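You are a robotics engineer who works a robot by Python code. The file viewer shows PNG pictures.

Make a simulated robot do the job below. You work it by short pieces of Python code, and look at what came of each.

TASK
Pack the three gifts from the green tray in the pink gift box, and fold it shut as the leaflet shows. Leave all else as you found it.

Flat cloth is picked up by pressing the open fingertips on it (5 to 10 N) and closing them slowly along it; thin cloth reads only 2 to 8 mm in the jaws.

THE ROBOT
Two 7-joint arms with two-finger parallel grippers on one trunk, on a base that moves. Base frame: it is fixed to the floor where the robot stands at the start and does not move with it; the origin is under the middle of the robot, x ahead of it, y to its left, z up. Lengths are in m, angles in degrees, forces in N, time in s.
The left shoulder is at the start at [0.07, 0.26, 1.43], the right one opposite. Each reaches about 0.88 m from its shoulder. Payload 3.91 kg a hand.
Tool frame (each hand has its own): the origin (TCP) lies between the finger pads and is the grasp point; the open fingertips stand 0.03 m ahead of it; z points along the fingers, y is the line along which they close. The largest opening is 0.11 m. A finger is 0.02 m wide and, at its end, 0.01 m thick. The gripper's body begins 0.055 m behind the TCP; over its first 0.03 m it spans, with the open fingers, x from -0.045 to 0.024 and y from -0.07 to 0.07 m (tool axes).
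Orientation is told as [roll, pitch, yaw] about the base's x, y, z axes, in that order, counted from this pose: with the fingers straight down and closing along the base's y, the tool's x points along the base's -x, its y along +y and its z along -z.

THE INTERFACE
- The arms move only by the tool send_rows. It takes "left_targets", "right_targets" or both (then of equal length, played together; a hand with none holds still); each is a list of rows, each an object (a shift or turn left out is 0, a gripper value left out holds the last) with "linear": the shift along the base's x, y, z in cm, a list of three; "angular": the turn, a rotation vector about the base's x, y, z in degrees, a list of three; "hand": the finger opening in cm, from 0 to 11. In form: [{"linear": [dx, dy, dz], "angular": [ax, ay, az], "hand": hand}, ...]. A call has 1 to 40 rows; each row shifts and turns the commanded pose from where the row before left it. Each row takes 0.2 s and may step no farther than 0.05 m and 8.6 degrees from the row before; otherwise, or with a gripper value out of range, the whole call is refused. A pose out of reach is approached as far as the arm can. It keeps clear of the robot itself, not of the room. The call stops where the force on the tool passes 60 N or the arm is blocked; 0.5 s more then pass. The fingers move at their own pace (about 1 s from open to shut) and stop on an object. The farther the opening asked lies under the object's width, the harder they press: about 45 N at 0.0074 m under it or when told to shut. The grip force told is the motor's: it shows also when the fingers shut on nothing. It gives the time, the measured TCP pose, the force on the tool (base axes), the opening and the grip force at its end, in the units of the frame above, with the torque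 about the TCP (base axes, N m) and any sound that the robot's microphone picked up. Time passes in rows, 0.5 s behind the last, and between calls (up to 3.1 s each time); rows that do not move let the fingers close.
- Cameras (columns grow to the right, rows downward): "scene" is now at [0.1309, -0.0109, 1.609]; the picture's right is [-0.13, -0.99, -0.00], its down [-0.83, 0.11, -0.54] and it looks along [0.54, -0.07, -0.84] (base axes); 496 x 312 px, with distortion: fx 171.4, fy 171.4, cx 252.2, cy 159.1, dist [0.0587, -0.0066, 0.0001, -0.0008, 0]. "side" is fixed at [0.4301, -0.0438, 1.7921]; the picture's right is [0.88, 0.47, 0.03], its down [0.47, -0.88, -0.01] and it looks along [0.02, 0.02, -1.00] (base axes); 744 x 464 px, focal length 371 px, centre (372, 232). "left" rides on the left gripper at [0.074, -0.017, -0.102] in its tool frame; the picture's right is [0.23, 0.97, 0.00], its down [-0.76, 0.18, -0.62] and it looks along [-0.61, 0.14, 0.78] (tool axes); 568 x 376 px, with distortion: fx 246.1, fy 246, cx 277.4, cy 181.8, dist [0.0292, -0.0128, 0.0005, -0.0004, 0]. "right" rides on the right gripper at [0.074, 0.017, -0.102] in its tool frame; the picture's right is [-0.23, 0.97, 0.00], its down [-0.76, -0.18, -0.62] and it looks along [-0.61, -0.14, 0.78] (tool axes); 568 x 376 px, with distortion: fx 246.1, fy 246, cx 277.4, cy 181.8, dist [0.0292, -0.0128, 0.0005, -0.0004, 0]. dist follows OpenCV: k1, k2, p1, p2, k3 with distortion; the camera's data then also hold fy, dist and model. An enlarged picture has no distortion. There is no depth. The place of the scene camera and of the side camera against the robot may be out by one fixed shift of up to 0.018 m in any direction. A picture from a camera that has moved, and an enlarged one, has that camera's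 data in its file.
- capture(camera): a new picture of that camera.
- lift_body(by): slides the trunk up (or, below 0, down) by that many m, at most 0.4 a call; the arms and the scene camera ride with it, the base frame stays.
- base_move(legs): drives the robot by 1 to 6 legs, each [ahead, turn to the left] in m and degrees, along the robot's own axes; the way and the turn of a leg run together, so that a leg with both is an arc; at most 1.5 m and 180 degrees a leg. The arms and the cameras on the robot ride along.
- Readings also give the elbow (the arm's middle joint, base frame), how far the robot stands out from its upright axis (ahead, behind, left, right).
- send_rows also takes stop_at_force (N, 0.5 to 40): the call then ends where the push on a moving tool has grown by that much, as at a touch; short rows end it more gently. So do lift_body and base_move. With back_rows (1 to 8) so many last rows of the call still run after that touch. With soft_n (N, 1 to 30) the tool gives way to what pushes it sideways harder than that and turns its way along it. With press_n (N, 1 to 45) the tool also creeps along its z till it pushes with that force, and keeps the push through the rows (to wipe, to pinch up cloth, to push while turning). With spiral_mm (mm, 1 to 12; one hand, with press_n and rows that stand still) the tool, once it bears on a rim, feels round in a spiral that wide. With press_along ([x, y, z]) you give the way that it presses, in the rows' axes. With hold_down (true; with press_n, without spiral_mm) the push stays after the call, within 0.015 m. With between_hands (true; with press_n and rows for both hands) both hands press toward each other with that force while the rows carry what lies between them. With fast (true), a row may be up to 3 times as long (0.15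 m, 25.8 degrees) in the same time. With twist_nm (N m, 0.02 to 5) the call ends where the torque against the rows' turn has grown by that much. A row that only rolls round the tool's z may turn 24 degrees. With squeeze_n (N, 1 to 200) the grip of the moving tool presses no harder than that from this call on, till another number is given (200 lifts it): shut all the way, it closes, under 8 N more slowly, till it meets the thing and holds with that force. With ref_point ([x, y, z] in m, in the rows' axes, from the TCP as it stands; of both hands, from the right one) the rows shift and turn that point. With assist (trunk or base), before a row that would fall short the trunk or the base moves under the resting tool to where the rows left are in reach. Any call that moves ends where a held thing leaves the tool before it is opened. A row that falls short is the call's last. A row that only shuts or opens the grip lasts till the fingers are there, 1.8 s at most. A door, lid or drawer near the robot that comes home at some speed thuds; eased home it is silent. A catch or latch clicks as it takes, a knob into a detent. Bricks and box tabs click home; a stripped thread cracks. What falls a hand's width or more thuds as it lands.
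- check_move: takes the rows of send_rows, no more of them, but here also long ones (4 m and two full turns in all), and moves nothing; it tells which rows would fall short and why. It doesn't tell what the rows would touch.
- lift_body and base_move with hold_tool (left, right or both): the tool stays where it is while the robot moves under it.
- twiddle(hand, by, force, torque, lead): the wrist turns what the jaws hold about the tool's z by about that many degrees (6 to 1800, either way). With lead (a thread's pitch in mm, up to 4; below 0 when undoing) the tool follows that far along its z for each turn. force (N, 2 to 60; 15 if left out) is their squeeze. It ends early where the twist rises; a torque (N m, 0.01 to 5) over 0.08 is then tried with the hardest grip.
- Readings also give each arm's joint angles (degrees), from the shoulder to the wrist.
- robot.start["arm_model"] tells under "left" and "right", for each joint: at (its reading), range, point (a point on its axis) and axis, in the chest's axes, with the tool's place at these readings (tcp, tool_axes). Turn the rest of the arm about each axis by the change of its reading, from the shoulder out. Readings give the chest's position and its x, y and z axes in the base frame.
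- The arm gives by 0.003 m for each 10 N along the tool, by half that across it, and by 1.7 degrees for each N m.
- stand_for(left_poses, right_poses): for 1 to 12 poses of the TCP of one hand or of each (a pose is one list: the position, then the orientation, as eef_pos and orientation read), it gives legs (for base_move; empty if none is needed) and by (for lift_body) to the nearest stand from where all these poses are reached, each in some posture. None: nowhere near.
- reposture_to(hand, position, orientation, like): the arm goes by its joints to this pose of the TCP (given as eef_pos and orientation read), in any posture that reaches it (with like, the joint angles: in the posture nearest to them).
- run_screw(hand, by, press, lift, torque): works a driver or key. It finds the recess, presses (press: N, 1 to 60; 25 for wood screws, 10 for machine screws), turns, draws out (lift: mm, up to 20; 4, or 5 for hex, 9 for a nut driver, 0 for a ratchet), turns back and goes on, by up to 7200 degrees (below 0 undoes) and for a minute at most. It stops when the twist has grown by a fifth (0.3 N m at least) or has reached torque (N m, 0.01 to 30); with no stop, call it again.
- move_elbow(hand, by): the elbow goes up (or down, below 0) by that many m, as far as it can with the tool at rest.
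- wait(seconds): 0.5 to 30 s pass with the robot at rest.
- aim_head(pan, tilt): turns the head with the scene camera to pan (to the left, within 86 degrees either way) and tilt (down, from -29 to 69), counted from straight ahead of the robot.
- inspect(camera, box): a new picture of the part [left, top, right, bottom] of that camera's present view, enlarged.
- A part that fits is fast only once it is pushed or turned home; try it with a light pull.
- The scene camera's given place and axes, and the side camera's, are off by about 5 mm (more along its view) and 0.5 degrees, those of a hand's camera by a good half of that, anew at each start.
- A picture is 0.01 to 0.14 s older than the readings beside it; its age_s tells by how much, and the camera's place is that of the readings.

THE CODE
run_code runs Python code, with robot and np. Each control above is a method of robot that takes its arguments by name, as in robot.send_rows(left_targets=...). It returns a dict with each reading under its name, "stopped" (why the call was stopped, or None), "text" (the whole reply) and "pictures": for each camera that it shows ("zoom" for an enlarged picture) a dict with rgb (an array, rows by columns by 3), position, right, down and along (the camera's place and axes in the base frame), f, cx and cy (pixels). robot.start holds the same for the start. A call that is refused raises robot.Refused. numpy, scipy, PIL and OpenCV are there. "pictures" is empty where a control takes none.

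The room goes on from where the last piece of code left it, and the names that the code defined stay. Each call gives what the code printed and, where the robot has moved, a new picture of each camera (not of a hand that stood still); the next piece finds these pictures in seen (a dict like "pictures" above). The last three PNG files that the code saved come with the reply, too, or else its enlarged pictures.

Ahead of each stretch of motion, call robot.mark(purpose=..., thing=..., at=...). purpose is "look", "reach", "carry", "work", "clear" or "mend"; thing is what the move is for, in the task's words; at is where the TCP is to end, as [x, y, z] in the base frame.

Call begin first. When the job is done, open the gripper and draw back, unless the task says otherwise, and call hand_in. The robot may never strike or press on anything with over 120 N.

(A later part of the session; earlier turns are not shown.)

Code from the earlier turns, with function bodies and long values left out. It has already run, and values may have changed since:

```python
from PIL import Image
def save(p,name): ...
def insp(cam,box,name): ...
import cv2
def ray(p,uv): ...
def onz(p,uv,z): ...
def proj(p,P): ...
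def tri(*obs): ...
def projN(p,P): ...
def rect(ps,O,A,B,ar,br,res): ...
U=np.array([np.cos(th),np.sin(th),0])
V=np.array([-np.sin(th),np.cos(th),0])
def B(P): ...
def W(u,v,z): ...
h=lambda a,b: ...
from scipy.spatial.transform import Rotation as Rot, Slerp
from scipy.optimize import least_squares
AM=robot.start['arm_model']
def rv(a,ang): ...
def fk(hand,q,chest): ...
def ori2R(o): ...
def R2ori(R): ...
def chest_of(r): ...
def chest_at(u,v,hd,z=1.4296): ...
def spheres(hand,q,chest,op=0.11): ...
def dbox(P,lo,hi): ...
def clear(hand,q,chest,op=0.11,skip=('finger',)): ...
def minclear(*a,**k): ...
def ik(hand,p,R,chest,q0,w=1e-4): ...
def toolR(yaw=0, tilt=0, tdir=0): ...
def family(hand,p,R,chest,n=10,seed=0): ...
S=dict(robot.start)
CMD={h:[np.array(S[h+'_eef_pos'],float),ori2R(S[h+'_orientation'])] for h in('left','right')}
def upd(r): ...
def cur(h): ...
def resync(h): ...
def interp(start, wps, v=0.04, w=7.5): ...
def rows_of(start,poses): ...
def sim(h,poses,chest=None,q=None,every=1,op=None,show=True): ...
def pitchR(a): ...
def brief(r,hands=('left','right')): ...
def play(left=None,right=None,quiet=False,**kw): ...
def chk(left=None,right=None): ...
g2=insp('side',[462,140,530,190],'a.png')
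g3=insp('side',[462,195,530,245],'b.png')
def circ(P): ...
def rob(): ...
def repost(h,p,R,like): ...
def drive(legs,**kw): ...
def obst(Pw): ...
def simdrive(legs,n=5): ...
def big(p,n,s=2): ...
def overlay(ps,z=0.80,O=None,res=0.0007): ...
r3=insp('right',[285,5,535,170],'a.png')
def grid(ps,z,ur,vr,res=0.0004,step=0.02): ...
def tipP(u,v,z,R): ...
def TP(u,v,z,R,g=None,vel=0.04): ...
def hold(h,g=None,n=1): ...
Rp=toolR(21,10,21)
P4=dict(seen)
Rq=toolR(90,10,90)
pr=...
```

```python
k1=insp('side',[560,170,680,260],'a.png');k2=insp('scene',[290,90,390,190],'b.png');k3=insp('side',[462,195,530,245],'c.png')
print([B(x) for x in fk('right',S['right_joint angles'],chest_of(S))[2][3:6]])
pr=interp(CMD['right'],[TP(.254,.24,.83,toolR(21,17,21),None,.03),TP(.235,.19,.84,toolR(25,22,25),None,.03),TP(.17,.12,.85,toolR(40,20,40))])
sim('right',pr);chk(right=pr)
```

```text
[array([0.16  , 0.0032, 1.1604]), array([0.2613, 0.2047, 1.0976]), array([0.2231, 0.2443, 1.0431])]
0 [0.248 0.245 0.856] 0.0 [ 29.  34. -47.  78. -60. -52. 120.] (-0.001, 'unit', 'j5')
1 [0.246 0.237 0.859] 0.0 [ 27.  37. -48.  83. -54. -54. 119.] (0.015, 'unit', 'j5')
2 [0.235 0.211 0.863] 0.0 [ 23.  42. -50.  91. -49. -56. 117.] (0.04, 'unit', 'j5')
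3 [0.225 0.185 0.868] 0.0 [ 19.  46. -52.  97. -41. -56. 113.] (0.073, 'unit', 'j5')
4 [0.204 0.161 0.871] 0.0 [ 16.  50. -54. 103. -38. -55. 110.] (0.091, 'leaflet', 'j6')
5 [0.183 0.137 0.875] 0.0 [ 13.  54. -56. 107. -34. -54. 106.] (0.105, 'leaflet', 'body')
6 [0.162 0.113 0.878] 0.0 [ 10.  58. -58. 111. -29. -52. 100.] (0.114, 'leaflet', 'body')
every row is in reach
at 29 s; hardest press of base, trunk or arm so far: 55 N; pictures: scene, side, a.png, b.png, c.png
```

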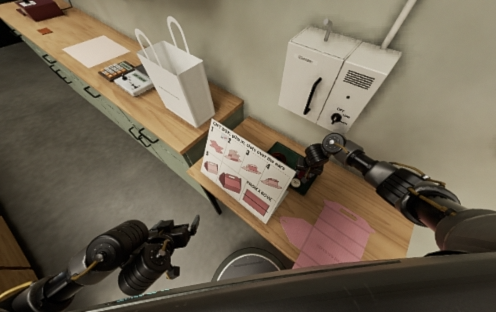

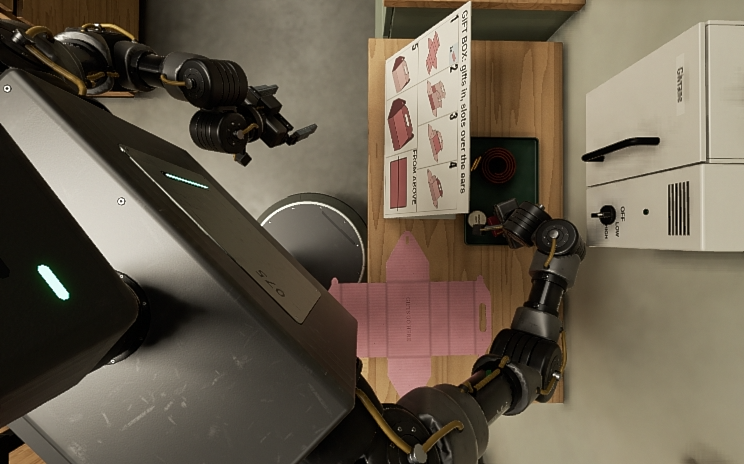

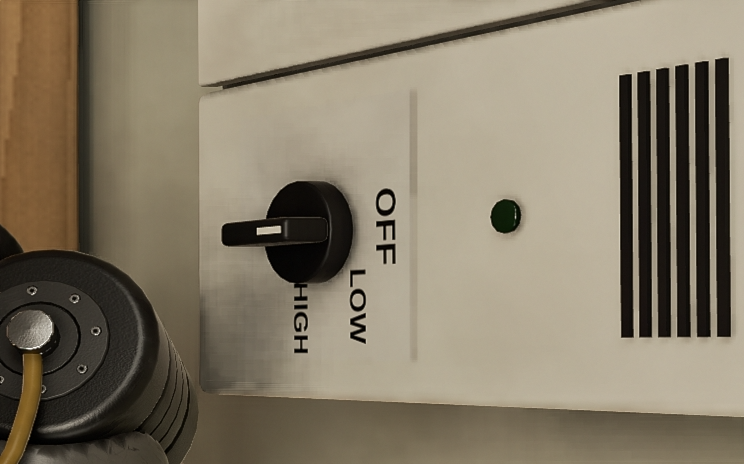

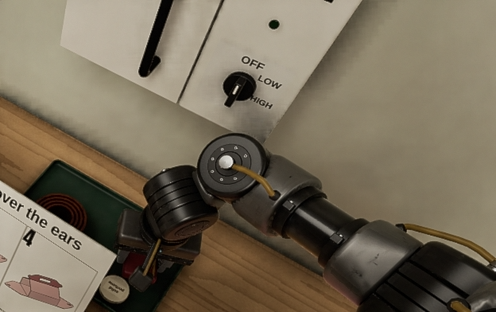

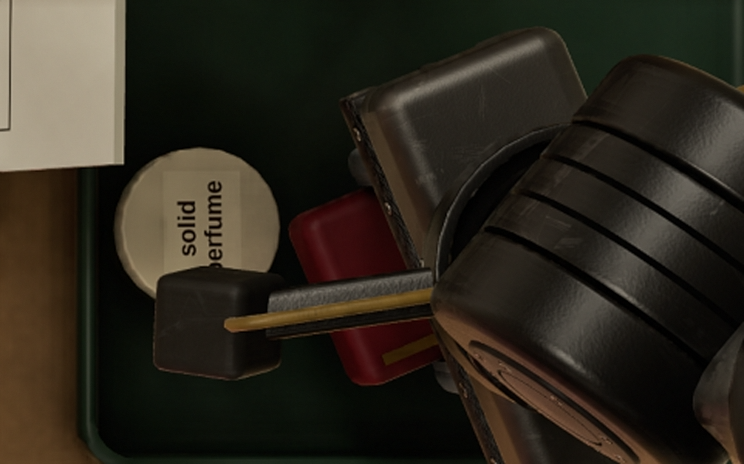

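```python
robot.mark(purpose='mend',thing='red purse (gift)',at=pr[-1][0].tolist())
r=play(right=pr)
if not r['stopped']:
    pr=interp(CMD['right'],[TP(-.017,.053,.845,Rq),TP(-.017,.053,.818,Rq,None,.02)])
    sim('right',pr,every=2)
    if chk(right=pr):
        robot.mark(purpose='carry',thing='red purse (gift)',at=tipP(-.017,.053,.807,Rq).tolist())
        r=play(right=pr)
        p=robot.capture(camera='right')['pictures']['right']
        Image.fromarray(np.hstack([grid([p],.802,(-.1,.1),(-.05,.16),.0004),grid([p],.832,(-.1,.1),(-.05,.16),.0004)])).save('a.png')
```

```text
t 30.9 stopped: None {"right joints allow a turn about the tool's z of": [160.0, -290.0], 'hardest press of base, trunk or arm so far': '55 N', 'stops so far': 1} chest z 1.429
  right B [0.1623 0.1141 0.8794] err mm [-0.2  0.7  1.2] deg 0.3 F(B) [ 0.   0.4 -0.9] M(B) [-0.01 -0.02 -0.01] w 0.0513 gf 13.3 q [ 10.  58. -58. 112. -29. -52. 100.] (0.113, 'leaflet', 'body')
0 [0.137 0.104 0.878] 0.0 [  9.  59. -60. 114. -28. -52.  94.] (0.116, 'leaflet', 'body')
2 [0.085 0.085 0.877] 0.0 [  6.  61. -63. 119. -24. -52.  81.] (0.119, 'table', 'body')
4 [0.034 0.067 0.876] 0.0 [  3.  61. -67. 122. -22. -54.  67.] (0.119, 'table', 'body')
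6 [-0.017  0.048  0.875] 0.0 [  1.  59. -71. 125. -21. -57.  54.] (0.119, 'table', 'body')
8 [-0.017  0.048  0.848] 0.0 [ -0.  57. -71. 119. -16. -54.  49.] (0.092, 'table', 'body')
every row is in reach
t 33.7 stopped: None {"right joints allow a turn about the tool's z of": [130.0, -230.0], 'hardest press of base, trunk or arm so far': '55 N', 'stops so far': 1} chest z 1.4308
  right B [-0.0163  0.0465  0.8476] err mm [ 1.3 -0.8  0.1] deg 0.5 F(B) [-0.5 -0.2  0.2] M(B) [ 0.01 -0.   -0.01] w 0.0513 gf 12.7 q [ -0.  57. -72. 120. -16. -54.  49.] (0.095, 'table', 'body')
at 34 s; hardest press of base, trunk or arm so far: 55 N; pictures: scene, right, side, a.png
```

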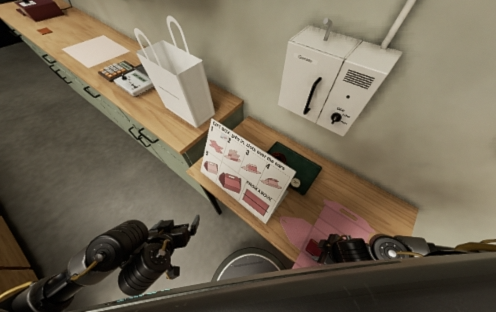

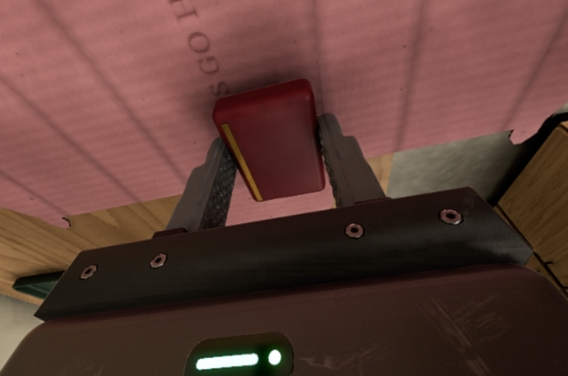

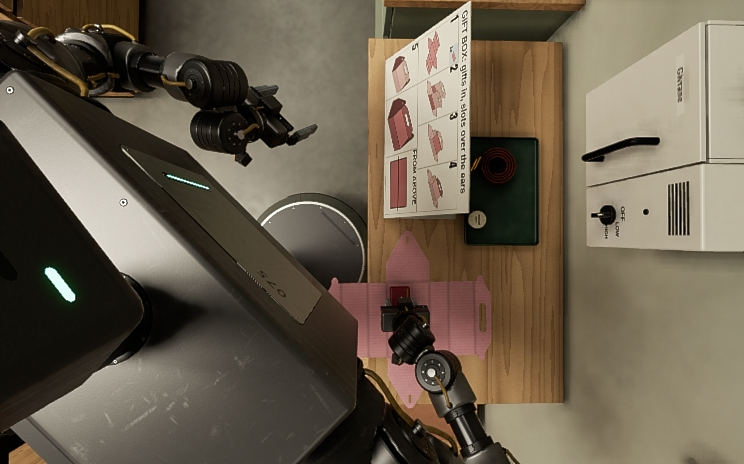

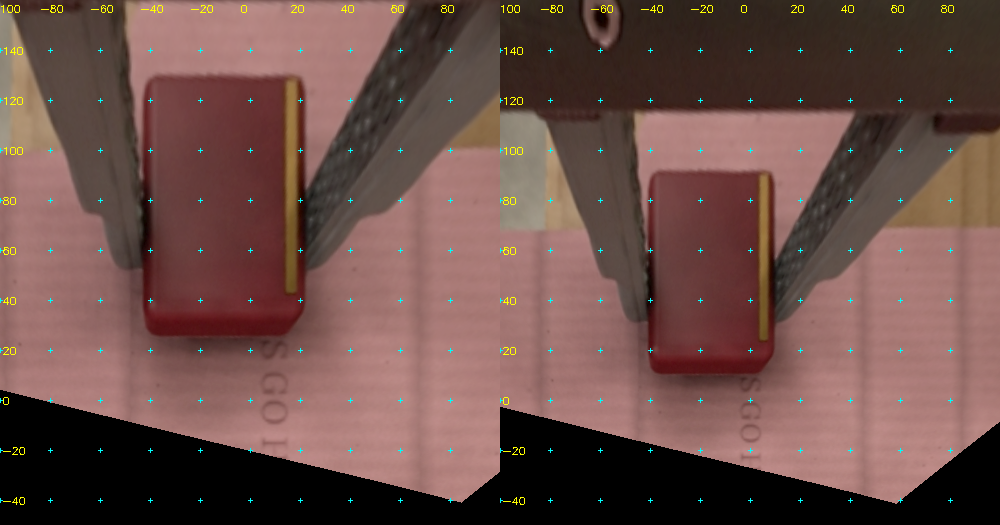

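```python
P5=dict(seen)
pr=interp(CMD['right'],[TP(-.018,.053,.804,Rq,None,.003)])
r=play(right=pr,stop_at_force=3)
p,R=cur('right');print('tip',B(p+.03*R[:,2]))
```

```text
t 35.5 stopped: stopped in row 5 (right hand): the force on the tool changed by as much as was asked; the commanded pose now lies on the row's line, as far along as the tool got {"right joints allow a turn about the tool's z of": [180.0, -230.0], 'hardest press of base, trunk or arm so far': '55 N', 'stops so far': 1, 'stopped in row 5 (right hand)': "the force on the tool changed by as much as was asked; the commanded pose now lies on the row's line, as far along as the tool got"} chest z 1.4308
  right B [-0.017   0.0472  0.8347] err mm [0. 0. 0.] deg 0.0 F(B) [-0.1  0.2  0.7] M(B) [-0.04 -0.05  0.01] w 0.0513 gf 12.7 q [ -1.  56. -72. 117. -14. -52.  47.] (0.082, 'table', 'body')
tip [-0.0171  0.0525  0.8052]
at 36 s; hardest press of base, trunk or arm so far: 55 N; pictures: scene, right, side
```

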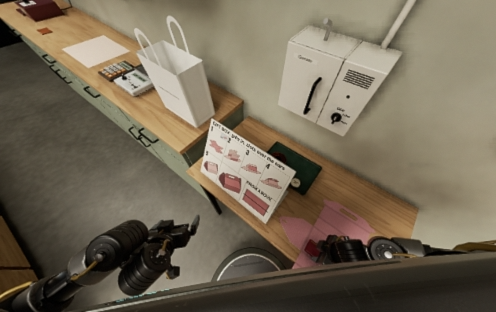

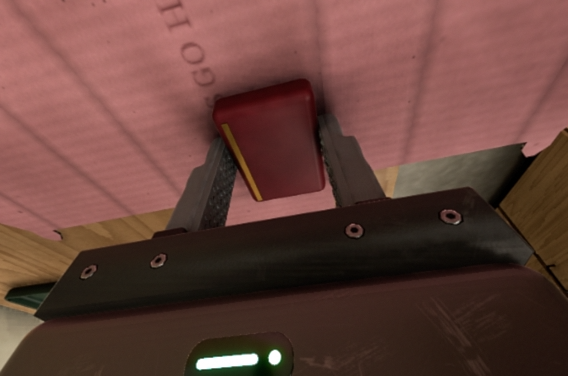

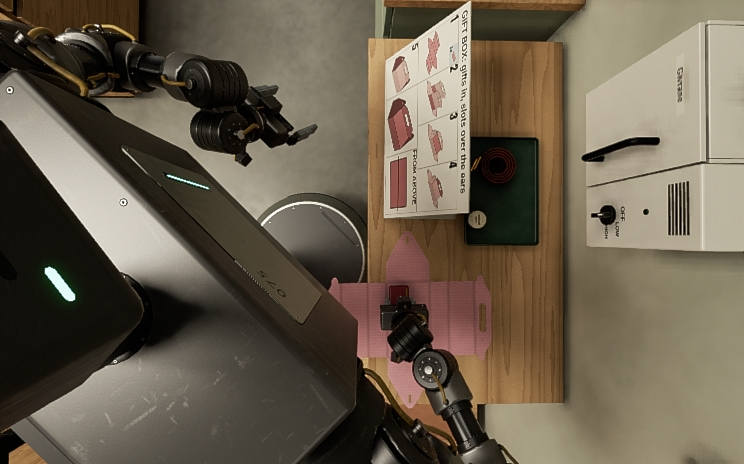

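```python
def swivel_scan(h,p,R,q0,chest=None,op=0.07,step=15,j=4):
    chest=chest or chest_of(S);rg=np.array(AM[h]['range']);res=[]
    q0,_=ik(h,p,R,chest,np.array(q0,float))
    for sg in(-1,1):
        q=q0.copy();val=q0[j]
        if sg==1:res.append(q0)
        while True:
            val+=sg*step
            if not rg[j,0]<val<rg[j,1]:break
            def f(x):
                pp,RR,_,_=fk(h,x,chest);return np.r_[pp-p,0.2*Rot.from_matrix(RR@R.T).as_rotvec(),0.1*np.radians(x[j]-val)]
            s=least_squares(f,np.clip(q,rg[:,0]+.1,rg[:,1]-.1),bounds=(rg[:,0],rg[:,1]),x_scale=50,max_nfev=40)
            if np.linalg.norm(s.fun)>1e-3:break
            q=s.x;res.append(q)
    for q in sorted(res,key=lambda q:q[j]):print('   ',q.round(),minclear(h,q,chest,op))
Rt=toolR(25,5,25)
pr=interp(CMD['right'],[TP(-.017,.053,.85,Rq,6.2,.025),TP(.17,.13,.86,toolR(35,10,35)),TP(.19,.255,.845,Rt),TP(.190,.262,.809,Rt,None,.02)])
q=sim('right',pr,every=2)
swivel_scan('right',pr[-3][0],pr[-3][1],q)
for yaw,tl in[(10,5),(15,5),(15,15)]:
    R_=toolR(yaw,tl,yaw);print(yaw,tl);swivel_scan('right',tipP(.036,.053,.807,R_),R_,S['right_joint angles'],step=30)
```

```text
0 [-0.017  0.047  0.857] 0.0 [ -0.  58. -71. 121. -17. -55.  50.] (0.102, 'table', 'body')
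2 [0.006 0.058 0.881] 0.0 [  5.  60. -70. 124. -28. -56.  67.] (0.125, 'table', 'body')
4 [0.052 0.077 0.883] 0.0 [ 10.  59. -67. 121. -40. -54.  88.] (0.128, 'table', 'body')
6 [0.097 0.097 0.886] 0.0 [ 16.  57. -63. 117. -50. -51. 106.] (0.112, 'leaflet', 'body')
8 [0.143 0.117 0.888] 0.0 [ 20.  55. -60. 112. -58. -49. 122.] (0.097, 'leaflet', 'body')
10 [0.171 0.159 0.886] 0.0 [ 27.  49. -59. 103. -67. -47. 133.] (0.053, 'unit', 'j5')
12 [0.182 0.222 0.879] 0.0 [ 34.  39. -59.  91. -73. -46. 139.] (0.021, 'unit', 'j5')
14 [0.188 0.257 0.857] 0.0 [ 36.  33. -60.  80. -70. -45. 135.] (0.017, 'unit', 'j5')
15 [0.188 0.261 0.839] 0.0 [ 36.  32. -61.  76. -65. -44. 131.] (0.025, 'unit', 'j5')
    [ 37.  34. -59.  84. -74. -44. 140.] (0.013, 'unit', 'j5')
    [ 56.  36. -95.  87. -59. -30. 153.] (0.014, 'knob', 'j5')
    [  71.   31. -124.   89.  -44.  -21.  166.] (0.017, 'knob', 'j5')
10 5
    [-16.  41. -28. 113. -55. -65. 130.] (0.081, 'table', 'body')
    [  50.   46. -130.  115.  -25.  -54.  172.] (0.081, 'table', 'body')
15 5
    [-15.  43. -31. 113. -53. -64. 126.] (0.081, 'table', 'body')
    [  51.   45. -133.  115.  -23.  -54.  167.] (0.081, 'table', 'body')
15 15
    [-16.  47. -53. 116.  10. -68.  85.] (0.08, 'table', 'body')
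at 36 s; hardest press of base, trunk or arm so far: 55 N; pictures: none, as the robot has not moved
```

```python
for nm,(u,v,z),opts in[('tin',(.190,.260,.835),[(25,5),(25,10)]),('belt',(.243,.402,.825),[(30,5),(30,12),(40,15),(40,22)])]:
    for yaw,tl in opts:
        R_=toolR(yaw,tl,yaw);print(nm,yaw,tl);swivel_scan('right',tipP(u,v,z,R_),R_,[20,15,-25,70,-50,-60,70],step=18,j=2,op=.11 if nm=='belt' else .062)
```

```text
tin 25 5
    [ 13.   5.   9.  81. -72. -88.  82.] (0.016, 'leaflet', 'j6')
tin 25 10
    [  71.   29. -129.   90.  -40.  -27.  168.] (0.01, 'leaflet', 'j6')
    [  62.   34. -111.   89.  -49.  -32.  159.] (0.012, 'leaflet', 'j6')
    [ 52.  36. -93.  88. -56. -37. 151.] (0.015, 'leaflet', 'j6')
    [ 42.  36. -75.  87. -63. -44. 143.] (0.017, 'leaflet', 'j6')
    [ 33.  34. -57.  85. -68. -51. 135.] (0.02, 'leaflet', 'j6')
    [ 24.  29. -39.  84. -73. -60. 125.] (0.019, 'leaflet', 'j6')
    [ 17.  22. -21.  84. -75. -69. 112.] (0.015, 'leaflet', 'j6')
    [ 10.  12.  -3.  86. -66. -81.  87.] (0.007, 'leaflet', 'j6')
belt 30 5
    [  73.    4. -147.   48.  -31.   14.  168.] (0.002, 'handle', 'j5')
    [  68.    7. -129.   43.  -43.    7.  153.] (-0.004, 'handle', 'j5')
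    [  64.    9. -111.   39.  -51.   -2.  139.] (-0.011, 'handle', 'j5')
    [ 60.  10. -93.  35. -57. -13. 127.] (-0.012, 'handle', 'j5')
    [ 55.  10. -75.  33. -59. -26. 115.] (-0.016, 'unit', 'j5')
    [ 50.  10. -57.  34. -58. -39. 103.] (-0.015, 'unit', 'j5')
    [ 45.  10. -39.  37. -54. -53.  89.] (-0.002, 'handle', 'j5')
    [ 37.   7. -21.  44. -43. -67.  69.] (0.017, 'unit', 'j5')
    [ 31.  -7.  -3.  50.  25. -75.  -4.] (-0.027, 'leaflet', 'fore')
    [ 38. -15.  15.  40.  49. -61. -37.] (-0.007, 'leaflet', 'fore')
    [ 44. -18.  33.  35.  56. -48. -52.] (0.015, 'leaflet', 'j5')
    [ 49. -19.  51.  33.  58. -34. -64.] (0.029, 'handle', 'j5')
    [ 54. -20.  69.  33.  58. -22. -76.] (0.012, 'handle', 'j5')
    [ 58. -20.  87.  36.  55. -10. -87.] (-0.002, 'handle', 'j5')
    [  63.  -20.  105.   40.   50.    0. -100.] (-0.007, 'handle', 'j5')
    [  67.  -19.  123.   44.   41.    8. -113.] (-0.002, 'handle', 'j5')
    [  72.  -16.  141.   48.   30.   15. -127.] (0.002, 'handle', 'j5')
belt 30 12
    [  71.    9. -135.   55.  -36.   -3.  162.] (0.006, 'handle', 'j5')
    [  66.   12. -117.   52.  -44.  -11.  149.] (-0.002, 'handle', 'j5')
    [ 60.  15. -99.  50. -50. -20. 136.] (-0.004, 'handle', 'j5')
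    [ 54.  16. -81.  49. -53. -31. 124.] (0.003, 'handle', 'j5')
    [ 47.  15. -63.  49. -54. -42. 111.] (0.005, 'unit', 'j5')
    [ 40.  14. -45.  50. -50. -54.  95.] (0.013, 'handle', 'j5')
    [ 33.  10. -27.  54. -39. -66.  73.] (0.036, 'leaflet', 'fore')
    [ 25.  -3.  -9.  59.  14. -73.  11.] (-0.031, 'leaflet', 'fore')
    [ 30. -15.   9.  52.  44. -61. -31.] (-0.032, 'leaflet', 'fore')
    [ 35. -20.  27.  49.  52. -50. -50.] (-0.014, 'leaflet', 'fore')
belt 40 15
    [  72.   10. -138.   60.  -30.   -7.  155.] (0.007, 'handle', 'j5')
    [  67.   15. -120.   58.  -39.  -14.  142.] (0.002, 'handle', 'j5')
    [  60.   18. -102.   56.  -45.  -22.  129.] (0.001, 'handle', 'j5')
    [ 54.  19. -84.  55. -49. -31. 116.] (0.008, 'handle', 'j5')
    [ 46.  19. -66.  55. -50. -41. 103.] (0.01, 'unit', 'j5')
    [ 39.  17. -48.  55. -48. -51.  87.] (0.023, 'unit', 'j5')
    [ 31.  12. -30.  58. -39. -61.  66.] (0.044, 'leaflet', 'fore')
    [ 23.   2. -12.  63.  -8. -71.  24.] (-0.007, 'leaflet', 'fore')
    [ 25. -13.   6.  59.  35. -64. -32.] (-0.035, 'leaflet', 'fore')
    [ 31. -20.  24.  56.  46. -53. -56.] (-0.028, 'leaflet', 'fore')
belt 40 22
    [  74.    9. -146.   66.  -24.  -16.  162.] (0.024, 'leaflet', 'j5')
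    [  68.   16. -128.   65.  -31.  -22.  147.] (0.021, 'handle', 'j5')
    [  61.   20. -110.   64.  -36.  -28.  133.] (0.022, 'handle', 'j5')
    [ 54.  22. -92.  64. -39. -35. 120.] (0.03, 'unit', 'j5')
    [ 45.  22. -74.  63. -40. -43. 105.] (0.033, 'unit', 'j5')
    [ 37.  21. -56.  64. -38. -50.  89.] (0.037, 'leaflet', 'j6')
    [ 28.  16. -38.  65. -30. -58.  67.] (0.033, 'leaflet', 'j6')
    [ 20.   7. -20.  68. -10. -64.  32.] (0.005, 'leaflet', 'fore')
    [ 19.  -8.  -2.  67.  21. -62. -14.] (-0.037, 'leaflet', 'fore')
    [ 23. -19.  16.  65.  35. -54. -43.] (-0.033, 'leaflet', 'fore')
at 36 s; hardest press of base, trunk or arm so far: 55 N; pictures: none, as the robot has not moved
```

```python
Rt=toolR(28,7.5,28)
robot.mark(purpose='clear',thing='red purse (gift)',at=tipP(-.017,.053,.85,Rq).tolist())
play(right=hold('right',6.2),quiet=True)
pr=interp(CMD['right'],[TP(-.017,.053,.845,Rq,None,.025),TP(.18,.14,.85,toolR(35,10,35))])
robot.mark(purpose='reach',thing='solid perfume tin (gift)',at=tipP(.191,.262,.809,Rt).tolist())
r=play(right=pr)
pr=interp(CMD['right'],[TP(.191,.258,.834,Rt,None,.03),TP(.191,.262,.809,Rt,None,.015)])
sim('right',pr);chk(right=pr)
p=robot.capture(camera='right')['pictures']['right'];Image.fromarray(grid([p],.822,(.12,.28),(.19,.33),.0003)).save('a.png')
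```

```text
t 38.6 stopped: None {"right joints allow a turn about the tool's z of": [50.0, -310.0], 'hardest press of base, trunk or arm so far': '55 N', 'stops so far': 1} chest z 1.4308
  right B [0.176  0.136  0.8807] err mm [ 0.8 -0.7  1.2] deg 0.3 F(B) [ 0.9  0.4 -0.3] M(B) [ 0.01  0.02 -0.01] w 0.0622 gf 0.1 q [ 23.  52. -58. 105. -61. -46. 126.] (0.072, 'unit', 'j5')
0 [0.178 0.161 0.876] 0.0 [ 26.  48. -58. 101. -63. -47. 128.] (0.053, 'unit', 'j5')
1 [0.18  0.185 0.873] 0.0 [ 28.  45. -58.  97. -66. -47. 130.] (0.037, 'unit', 'j5')
2 [0.183 0.209 0.87 ] 0.0 [ 30.  41. -58.  93. -68. -47. 131.] (0.028, 'unit', 'j5')
3 [0.185 0.232 0.867] 0.0 [ 33.  38. -59.  89. -68. -47. 133.] (0.024, 'unit', 'j5')
4 [0.188 0.256 0.864] 0.0 [ 35.  34. -59.  84. -69. -47. 133.] (0.022, 'unit', 'j5')
5 [0.188 0.258 0.851] 0.0 [ 35.  33. -60.  81. -66. -47. 130.] (0.026, 'unit', 'j5')
6 [0.188 0.26  0.839] 0.0 [ 34.  33. -61.  79. -63. -46. 127.] (0.033, 'unit', 'j5')
every row is in reach
at 39 s; hardest press of base, trunk or arm so far: 55 N; pictures: scene, right, side, a.png
```

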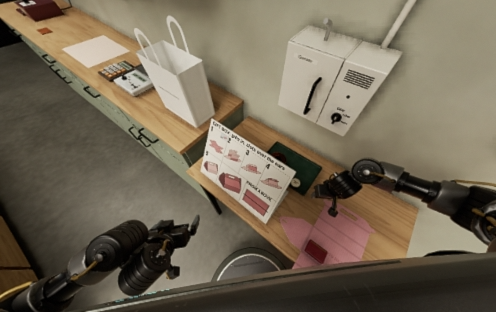

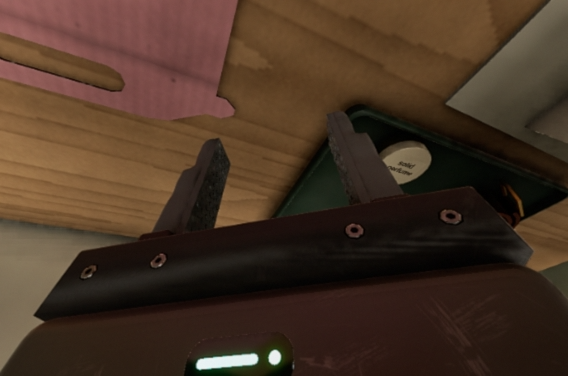

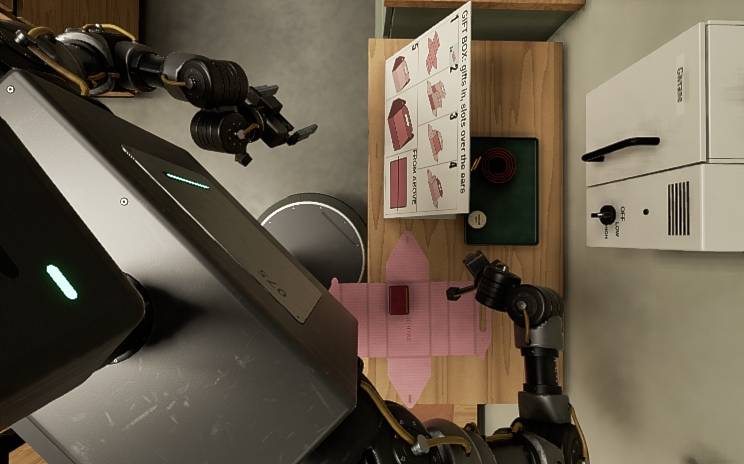

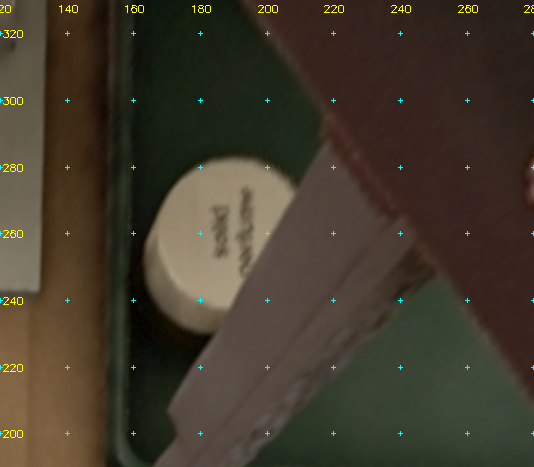

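```python
P6=dict(seen)
h1=insp('right',[0,0,250,165],'a.png');big(h1,'a.png')
pr=interp(CMD['right'],[TP(.191,.258,.834,Rt,None,.03),TP(.1915,.2615,.808,Rt,None,.015)])
r=play(right=pr)
if not r['stopped'] and np.linalg.norm(S['right_wrist_force'])<4:
    play(right=hold('right',0),squeeze_n=15)
```

```text
t 40.4 stopped: None {"right joints allow a turn about the tool's z of": [210.0, -340.0], 'hardest press of base, trunk or arm so far': '55 N', 'stops so far': 1} chest z 1.4292
  right B [0.1882 0.2581 0.8438] err mm [ 0.9 -1.3  6.1] deg 0.7 F(B) [ 1.2 -4.4 14.3] M(B) [0.33 0.31 0.03] w 0.0618 gf 0.0 q [ 33.  33. -58.  80. -64. -47. 126.] (0.031, 'unit', 'j5')
at 40 s; hardest press of base, trunk or arm so far: 55 N; pictures: scene, right, side, a.png
```

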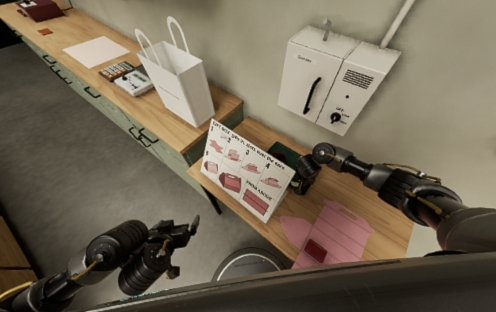

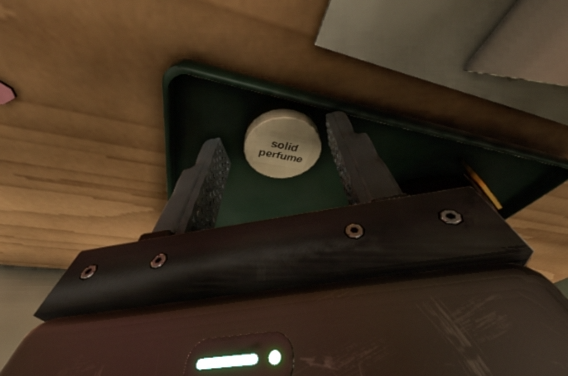

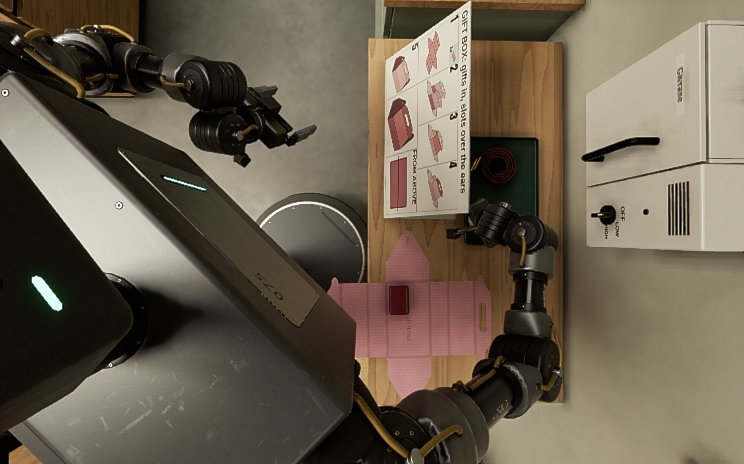

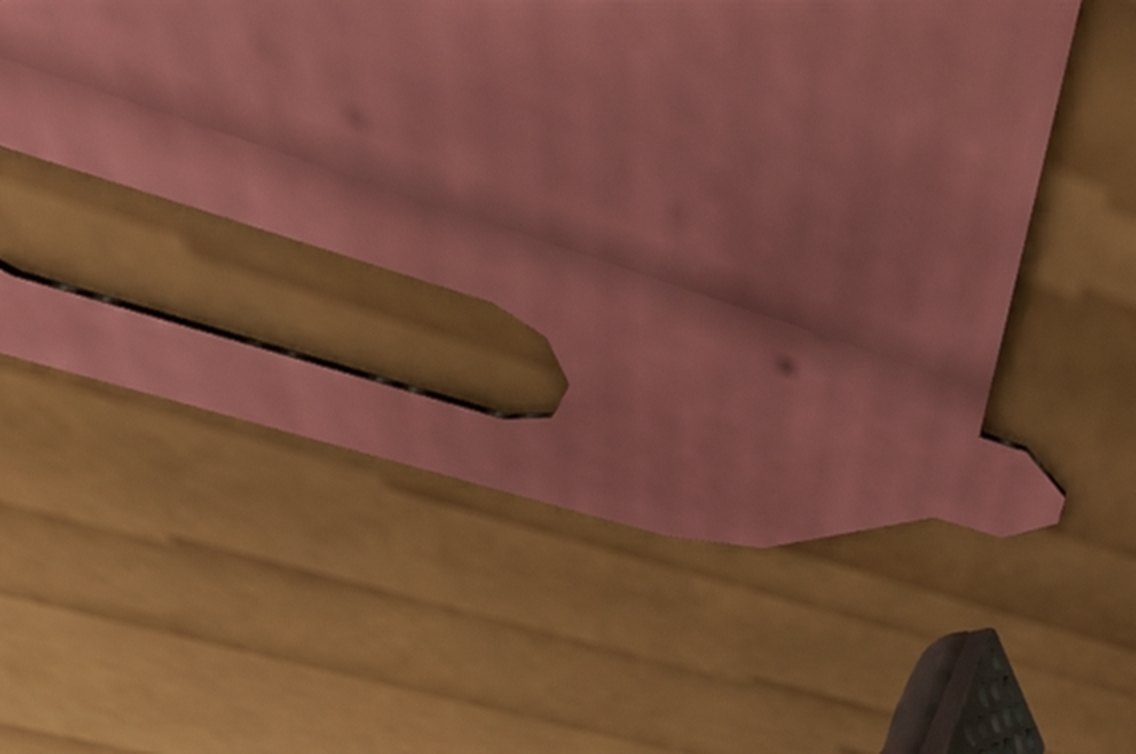

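```python
Rt=toolR(17,7.5,17)
robot.mark(purpose='mend',thing='solid perfume tin (gift)',at=tipP(.193,.2615,.810,Rt).tolist())
pr=interp(CMD['right'],[TP(.192,.261,.8175,toolR(28,7.5,28)),TP(.193,.2615,.817,Rt,5.6),TP(.193,.2615,.810,Rt,None,.004)])
sim('right',pr)
if chk(right=pr):
    r=play(right=pr)
    if not r['stopped'] and np.linalg.norm(S['right_wrist_force'])<4:
        play(right=hold('right',0),squeeze_n=15)
```

```text
0 [0.189 0.259 0.847] 0.0 [ 34.  33. -58.  80. -65. -47. 127.] (0.028, 'unit', 'j5')
1 [0.189 0.26  0.847] 0.0 [ 33.  32. -56.  79. -67. -49. 132.] (0.029, 'unit', 'j5')
2 [0.189 0.26  0.847] 0.0 [ 32.  31. -54.  78. -68. -50. 137.] (0.029, 'unit', 'j5')
3 [0.189 0.26  0.843] 0.0 [ 32.  31. -55.  77. -67. -50. 136.] (0.031, 'leaflet', 'j6')
4 [0.189 0.26  0.84 ] 0.0 [ 32.  31. -55.  77. -66. -50. 135.] (0.032, 'leaflet', 'j6')
every row is in reach
t 41.9 stopped: None {"right joints allow a turn about the tool's z of": [210.0, -350.0], 'hardest press of base, trunk or arm so far': '55 N', 'stops so far': 1} chest z 1.4281
  right B [0.1897 0.2583 0.8408] err mm [ 1.4 -1.6  1.1] deg 0.1 F(B) [-0.   0.9 -1. ] M(B) [-0.01 -0.04  0.03] w 0.0557 gf 0.2 q [ 32.  31. -55.  78. -66. -50. 137.] (0.033, 'leaflet', 'j6')
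t 43.2 stopped: None {'left_mean force': [0.21, 0.08, -0.1], 'right_mean force': [-0.28, -0.18, 0.02], "right joints allow a turn about the tool's z of": [210.0, -350.0], 'hardest press of base, trunk or arm so far': '55 N', 'stops so far': 1} chest z 1.4281
  right B [0.1899 0.2584 0.8404] err mm [ 1.5 -1.4  0.7] deg 0.1 F(B) [ 0.2  0.9 -0.4] M(B) [-0.02  0.    0.02] w 0.044 gf 13.6 q [ 32.  31. -55.  78. -66. -50. 137.] (0.032, 'unit', 'j5')
at 43 s; hardest press of base, trunk or arm so far: 55 N; pictures: scene, right, side
```

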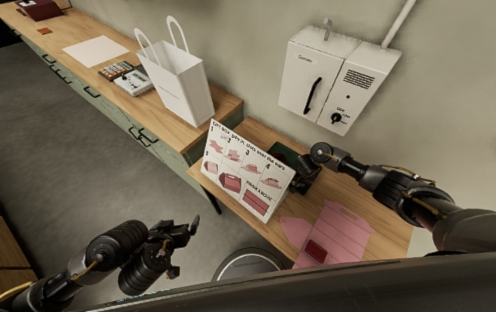

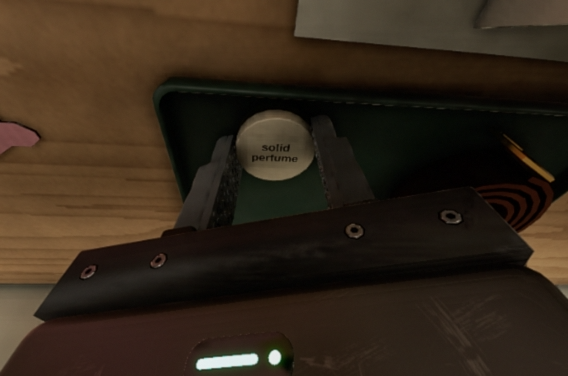

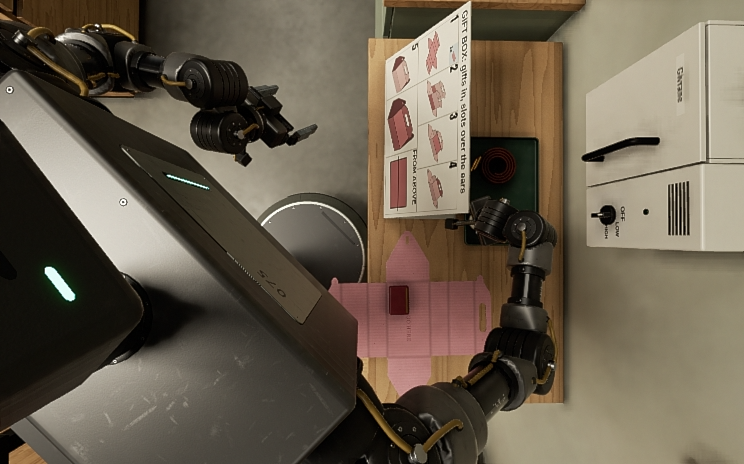

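```python
p,R=cur('right');print('tin off',B(onz(seen['right'],(276,149),.822))-B(p+.03*R[:,2]))
robot.mark(purpose='carry',thing='solid perfume tin (gift)',at=tipP(.039,.058,.809,Rt).tolist())
pr=interp(CMD['right'],[TP(.193,.258,.832,Rt,None,.02),TP(.185,.16,.838,toolR(17,12,17),None,.035)])
sim('right',pr,every=2)
r=play(right=pr)
if not r['stopped']:
    pr=interp(CMD['right'],[TP(.042,.058,.838,Rt),TP(.040,.058,.818,Rt,None,.015)])
    sim('right',pr,every=2)
    if chk(right=pr):
        r=play(right=pr)
        p=robot.capture(camera='right')['pictures']['right']
        Image.fromarray(np.hstack([grid([p],.802,(-.1,.1),(-.05,.16),.0004),grid([p],.820,(-.1,.1),(-.05,.16),.0004),grid([p],.830,(-.1,.1),(-.05,.16),.0004)])).save('a.png')
```

```text
tin off [-0.0049 -0.0008  0.0113]
0 [0.189 0.259 0.851] 0.0 [ 33.  31. -54.  80. -70. -50. 139.] (0.026, 'unit', 'j5')
2 [0.186 0.224 0.864] 0.0 [ 29.  36. -53.  89. -72. -52. 144.] (0.029, 'leaflet', 'j6')
4 [0.179 0.158 0.867] 0.0 [ 22.  46. -53. 100. -65. -54. 143.] (0.061, 'unit', 'j5')
t 44.8 stopped: None {"right joints allow a turn about the tool's z of": [240.0, -350.0], 'hardest press of base, trunk or arm so far': '55 N', 'stops so far': 1} chest z 1.4279
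  right B [0.179  0.1571 0.8698] err mm [ 0.5 -0.9  2.5] deg 0.4 F(B) [ 0.4 -0.1 -1.3] M(B) [-0.01  0.02  0.01] w 0.044 gf 12.8 q [ 22.  46. -54. 100. -65. -53. 143.] (0.059, 'unit', 'j5')
0 [0.151 0.138 0.867] 0.0 [ 19.  48. -55. 106. -65. -55. 146.] (0.076, 'leaflet', 'j6')
2 [0.095 0.097 0.868] 0.0 [ 12.  50. -56. 114. -63. -59. 150.] (0.098, 'leaflet', 'body')
4 [0.038 0.057 0.868] 0.0 [  6.  53. -61. 121. -54. -64. 149.] (0.112, 'table', 'body')
6 [0.036 0.057 0.848] 0.0 [  4.  53. -63. 117. -44. -63. 139.] (0.092, 'table', 'body')
every row is in reach
t 46.8 stopped: None {"right joints allow a turn about the tool's z of": [170.0, -340.0], 'hardest press of base, trunk or arm so far': '55 N', 'stops so far': 1} chest z 1.4293
  right B [0.0355 0.0568 0.8487] err mm [-0.6 -0.4  1. ] deg 0.2 F(B) [ 0.   0.1 -1.1] M(B) [ 0.01  0.   -0.03] w 0.044 gf 13.0 q [  2.  53. -60. 117. -44. -63. 138.] (0.094, 'table', 'body')
at 47 s; hardest press of base, trunk or arm so far: 55 N; pictures: scene, right, side, a.png
```

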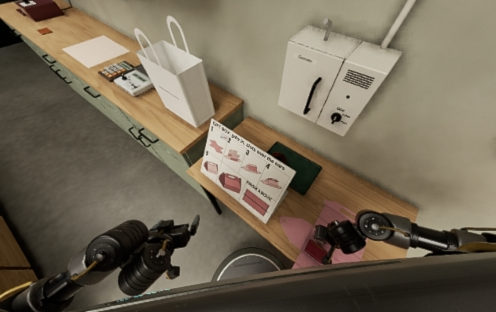

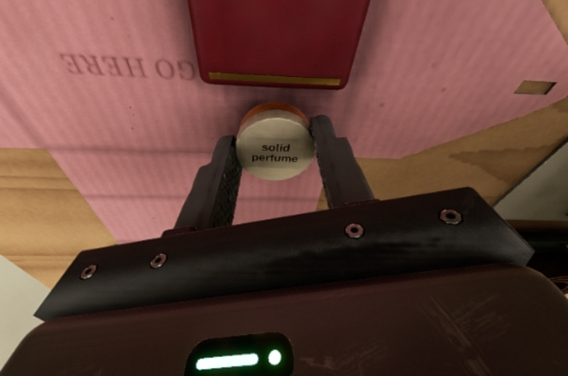

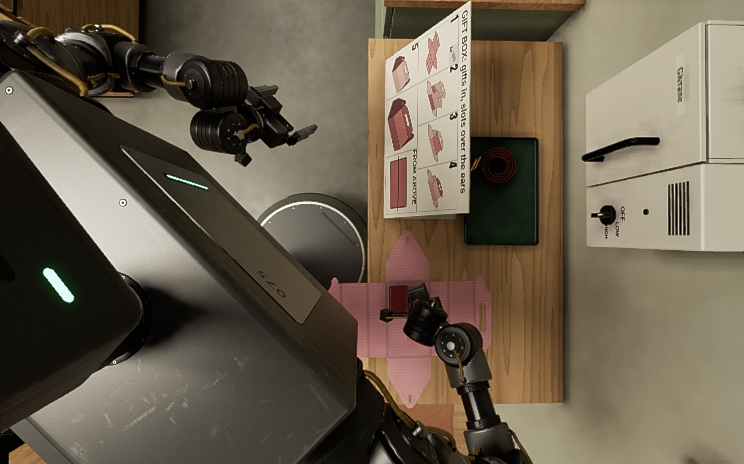

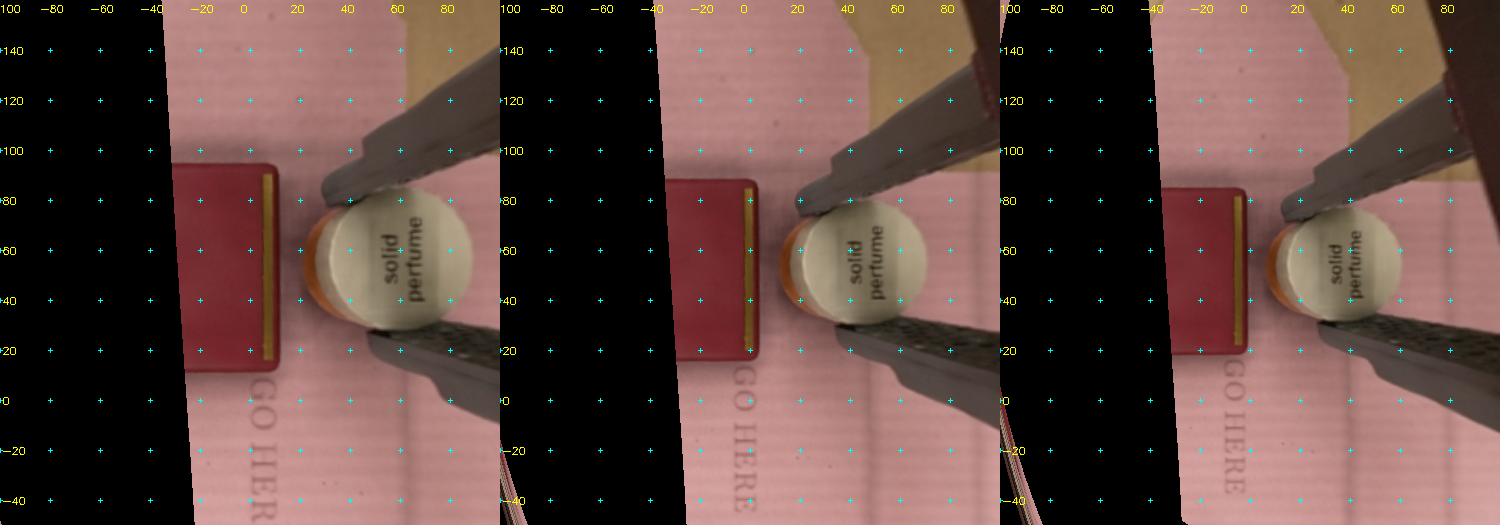

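```python
P7=dict(seen)
pr=interp(CMD['right'],[TP(.0355,.058,.8135,Rt,None,.004),TP(.0355,.058,.806,Rt,None,.003)])
r=play(right=pr,stop_at_force=3)
p,R=cur('right');print('tip',B(p+.03*R[:,2]))
robot.mark(purpose='clear',thing='solid perfume tin (gift)',at=tipP(.036,.058,.84,Rt).tolist())
play(right=hold('right',5.4),quiet=True)
Rb=toolR(40,22,40)
pr=interp(CMD['right'],[TP(.037,.058,.838,Rt,None,.025),TP(.20,.13,.86,Rb,11)])
robot.mark(purpose='reach',thing='rolled belt (gift)',at=tipP(.247,.405,.811,Rb).tolist())
r=play(right=pr)
pr=interp(CMD['right'],[TP(.26,.25,.852,Rb),TP(.247,.405,.848,Rb),TP(.247,.405,.812,Rb,None,.015)])
sim('right',pr);chk(right=pr)
```

```text
t 48.5 stopped: stopped in row 5 (right hand): the force on the tool changed by as much as was asked; the commanded pose now lies on the row's line, as far along as the tool got {"right joints allow a turn about the tool's z of": [170.0, -340.0], 'hardest press of base, trunk or arm so far': '55 N', 'stops so far': 1, 'stopped in row 5 (right hand)': "the force on the tool changed by as much as was asked; the commanded pose now lies on the row's line, as far along as the tool got"} chest z 1.4293
  right B [0.0325 0.055  0.8389] err mm [0. 0. 0.] deg 0.0 F(B) [ 0.8 -0.1  0.5] M(B) [ 0.01  0.05 -0.03] w 0.044 gf 12.5 q [  1.  52. -61. 115. -38. -63. 133.] (0.083, 'table', 'body')
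tip [0.0362 0.0563 0.8092]
t 50.9 stopped: None {"right joints allow a turn about the tool's z of": [160.0, -290.0], 'hardest press of base, trunk or arm so far': '55 N', 'stops so far': 1} chest z 1.4291
  right B [0.1916 0.1237 0.8878] err mm [-0.2  0.9 -0. ] deg 0.3 F(B) [0.5 0.7 0.6] M(B) [-0.02  0.01 -0.01] w 0.1095 gf 0.1 q [ 13.  59. -57. 110. -30. -50. 100.] (0.118, 'leaflet', 'body')
0 [0.206 0.153 0.886] 0.0 [ 17.  55. -56. 106. -36. -50. 102.] (0.1, 'unit', 'j6')
1 [0.221 0.183 0.884] 0.0 [ 21.  51. -55. 102. -40. -50. 102.] (0.076, 'unit', 'j5')
2 [0.236 0.213 0.882] 0.0 [ 24.  47. -55.  96. -43. -49. 102.] (0.045, 'unit', 'j5')
3 [0.251 0.243 0.88 ] 0.0 [ 28.  43. -55.  91. -45. -48. 101.] (0.017, 'unit', 'j5')
4 [0.248 0.282 0.879] 0.0 [ 31.  38. -55.  86. -46. -50. 101.] (0.011, 'unit', 'j5')
5 [0.245 0.32  0.878] 0.0 [ 34.  33. -56.  81. -47. -51. 100.] (0.015, 'unit', 'j5')
6 [0.242 0.359 0.877] 0.0 [ 37.  28. -56.  75. -46. -52.  99.] (0.019, 'unit', 'j5')
7 [0.238 0.398 0.876] 0.0 [ 40.  22. -57.  68. -44. -51.  97.] (0.025, 'unit', 'j5')
8 [0.238 0.398 0.864] 0.0 [ 39.  22. -58.  66. -41. -50.  94.] (0.032, 'unit', 'j5')
9 [0.238 0.398 0.852] 0.0 [ 39.  21. -59.  63. -39. -49.  92.] (0.04, 'unit', 'j5')
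10 [0.238 0.398 0.84 ] 0.0 [ 39.  20. -60.  61. -36. -47.  90.] (0.047, 'leaflet', 'j6')
every row is in reach
at 51 s; hardest press of base, trunk or arm so far: 55 N; pictures: scene, right, side
```

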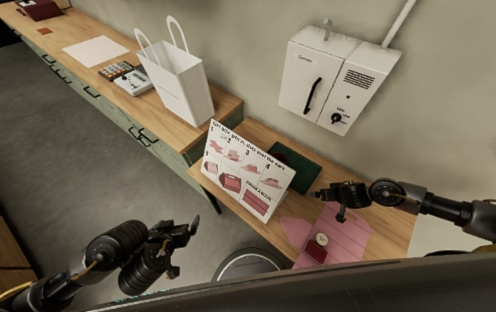

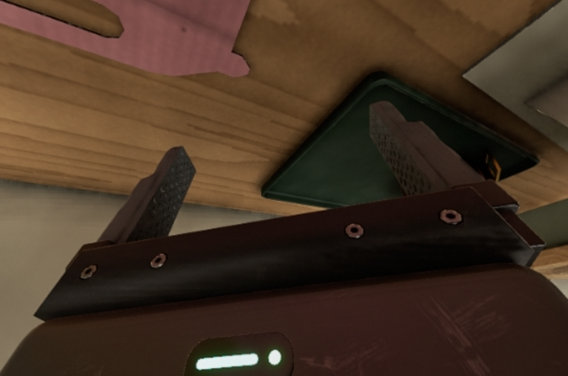

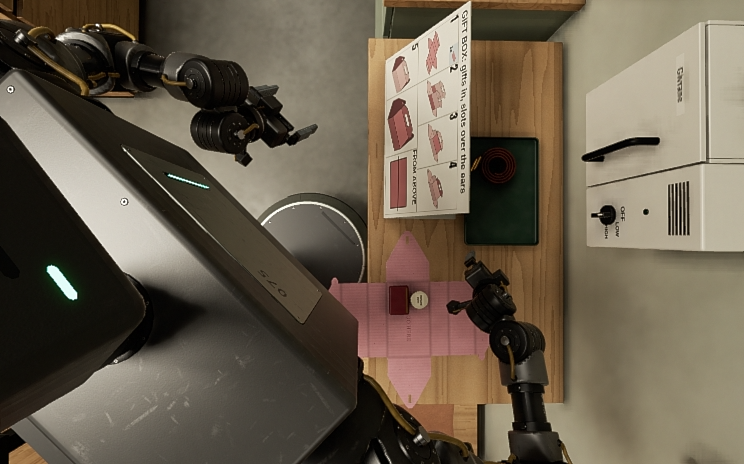

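```python
P8=dict(seen)
pr=interp(CMD['right'],[TP(.243,.25,.842,Rb),TP(.245,.404,.846,Rb)])
sim('right',pr)
if chk(right=pr):
    r=play(right=pr)
    p=robot.capture(camera='right')['pictures']['right']
    Image.fromarray(np.hstack([grid([p],.833,(.14,.34),(.32,.5),.0004),grid([p],.846,(.14,.34),(.32,.5),.0004),grid([p],.814,(.14,.34),(.32,.5),.0004)])).save('a.png')
```

```text
0 [0.202 0.153 0.883] 0.0 [ 16.  55. -56. 106. -35. -51. 101.] (0.105, 'leaflet', 'body')
1 [0.213 0.183 0.879] 0.0 [ 20.  51. -56. 102. -38. -51. 102.] (0.083, 'unit', 'j5')
2 [0.224 0.213 0.874] 0.0 [ 23.  47. -56.  97. -41. -50. 101.] (0.056, 'unit', 'j5')
3 [0.234 0.243 0.87 ] 0.0 [ 26.  43. -56.  92. -42. -50. 100.] (0.035, 'unit', 'j5')
4 [0.235 0.281 0.871] 0.0 [ 29.  38. -55.  87. -44. -51. 100.] (0.026, 'unit', 'j5')
5 [0.235 0.32  0.872] 0.0 [ 33.  32. -56.  81. -45. -52.  99.] (0.026, 'unit', 'j5')
6 [0.236 0.358 0.873] 0.0 [ 36.  27. -56.  75. -45. -52.  98.] (0.026, 'unit', 'j5')
7 [0.236 0.397 0.874] 0.0 [ 39.  22. -57.  68. -44. -52.  96.] (0.028, 'unit', 'j5')
every row is in reach
t 53.3 stopped: None {"right joints allow a turn about the tool's z of": [190.0, -330.0], 'hardest press of base, trunk or arm so far': '55 N', 'stops so far': 1} chest z 1.4291
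  right B [0.2359 0.3977 0.8746] err mm [-0.9  0.6  0.8] deg 0.4 F(B) [ 0.2 -0.  -0.4] M(B) [-0.01  0.    0.  ] w 0.1095 gf 0.0 q [ 39.  22. -56.  67. -44. -52.  95.] (0.028, 'unit', 'j5')
at 53 s; hardest press of base, trunk or arm so far: 55 N; pictures: scene, right, side, a.png
```

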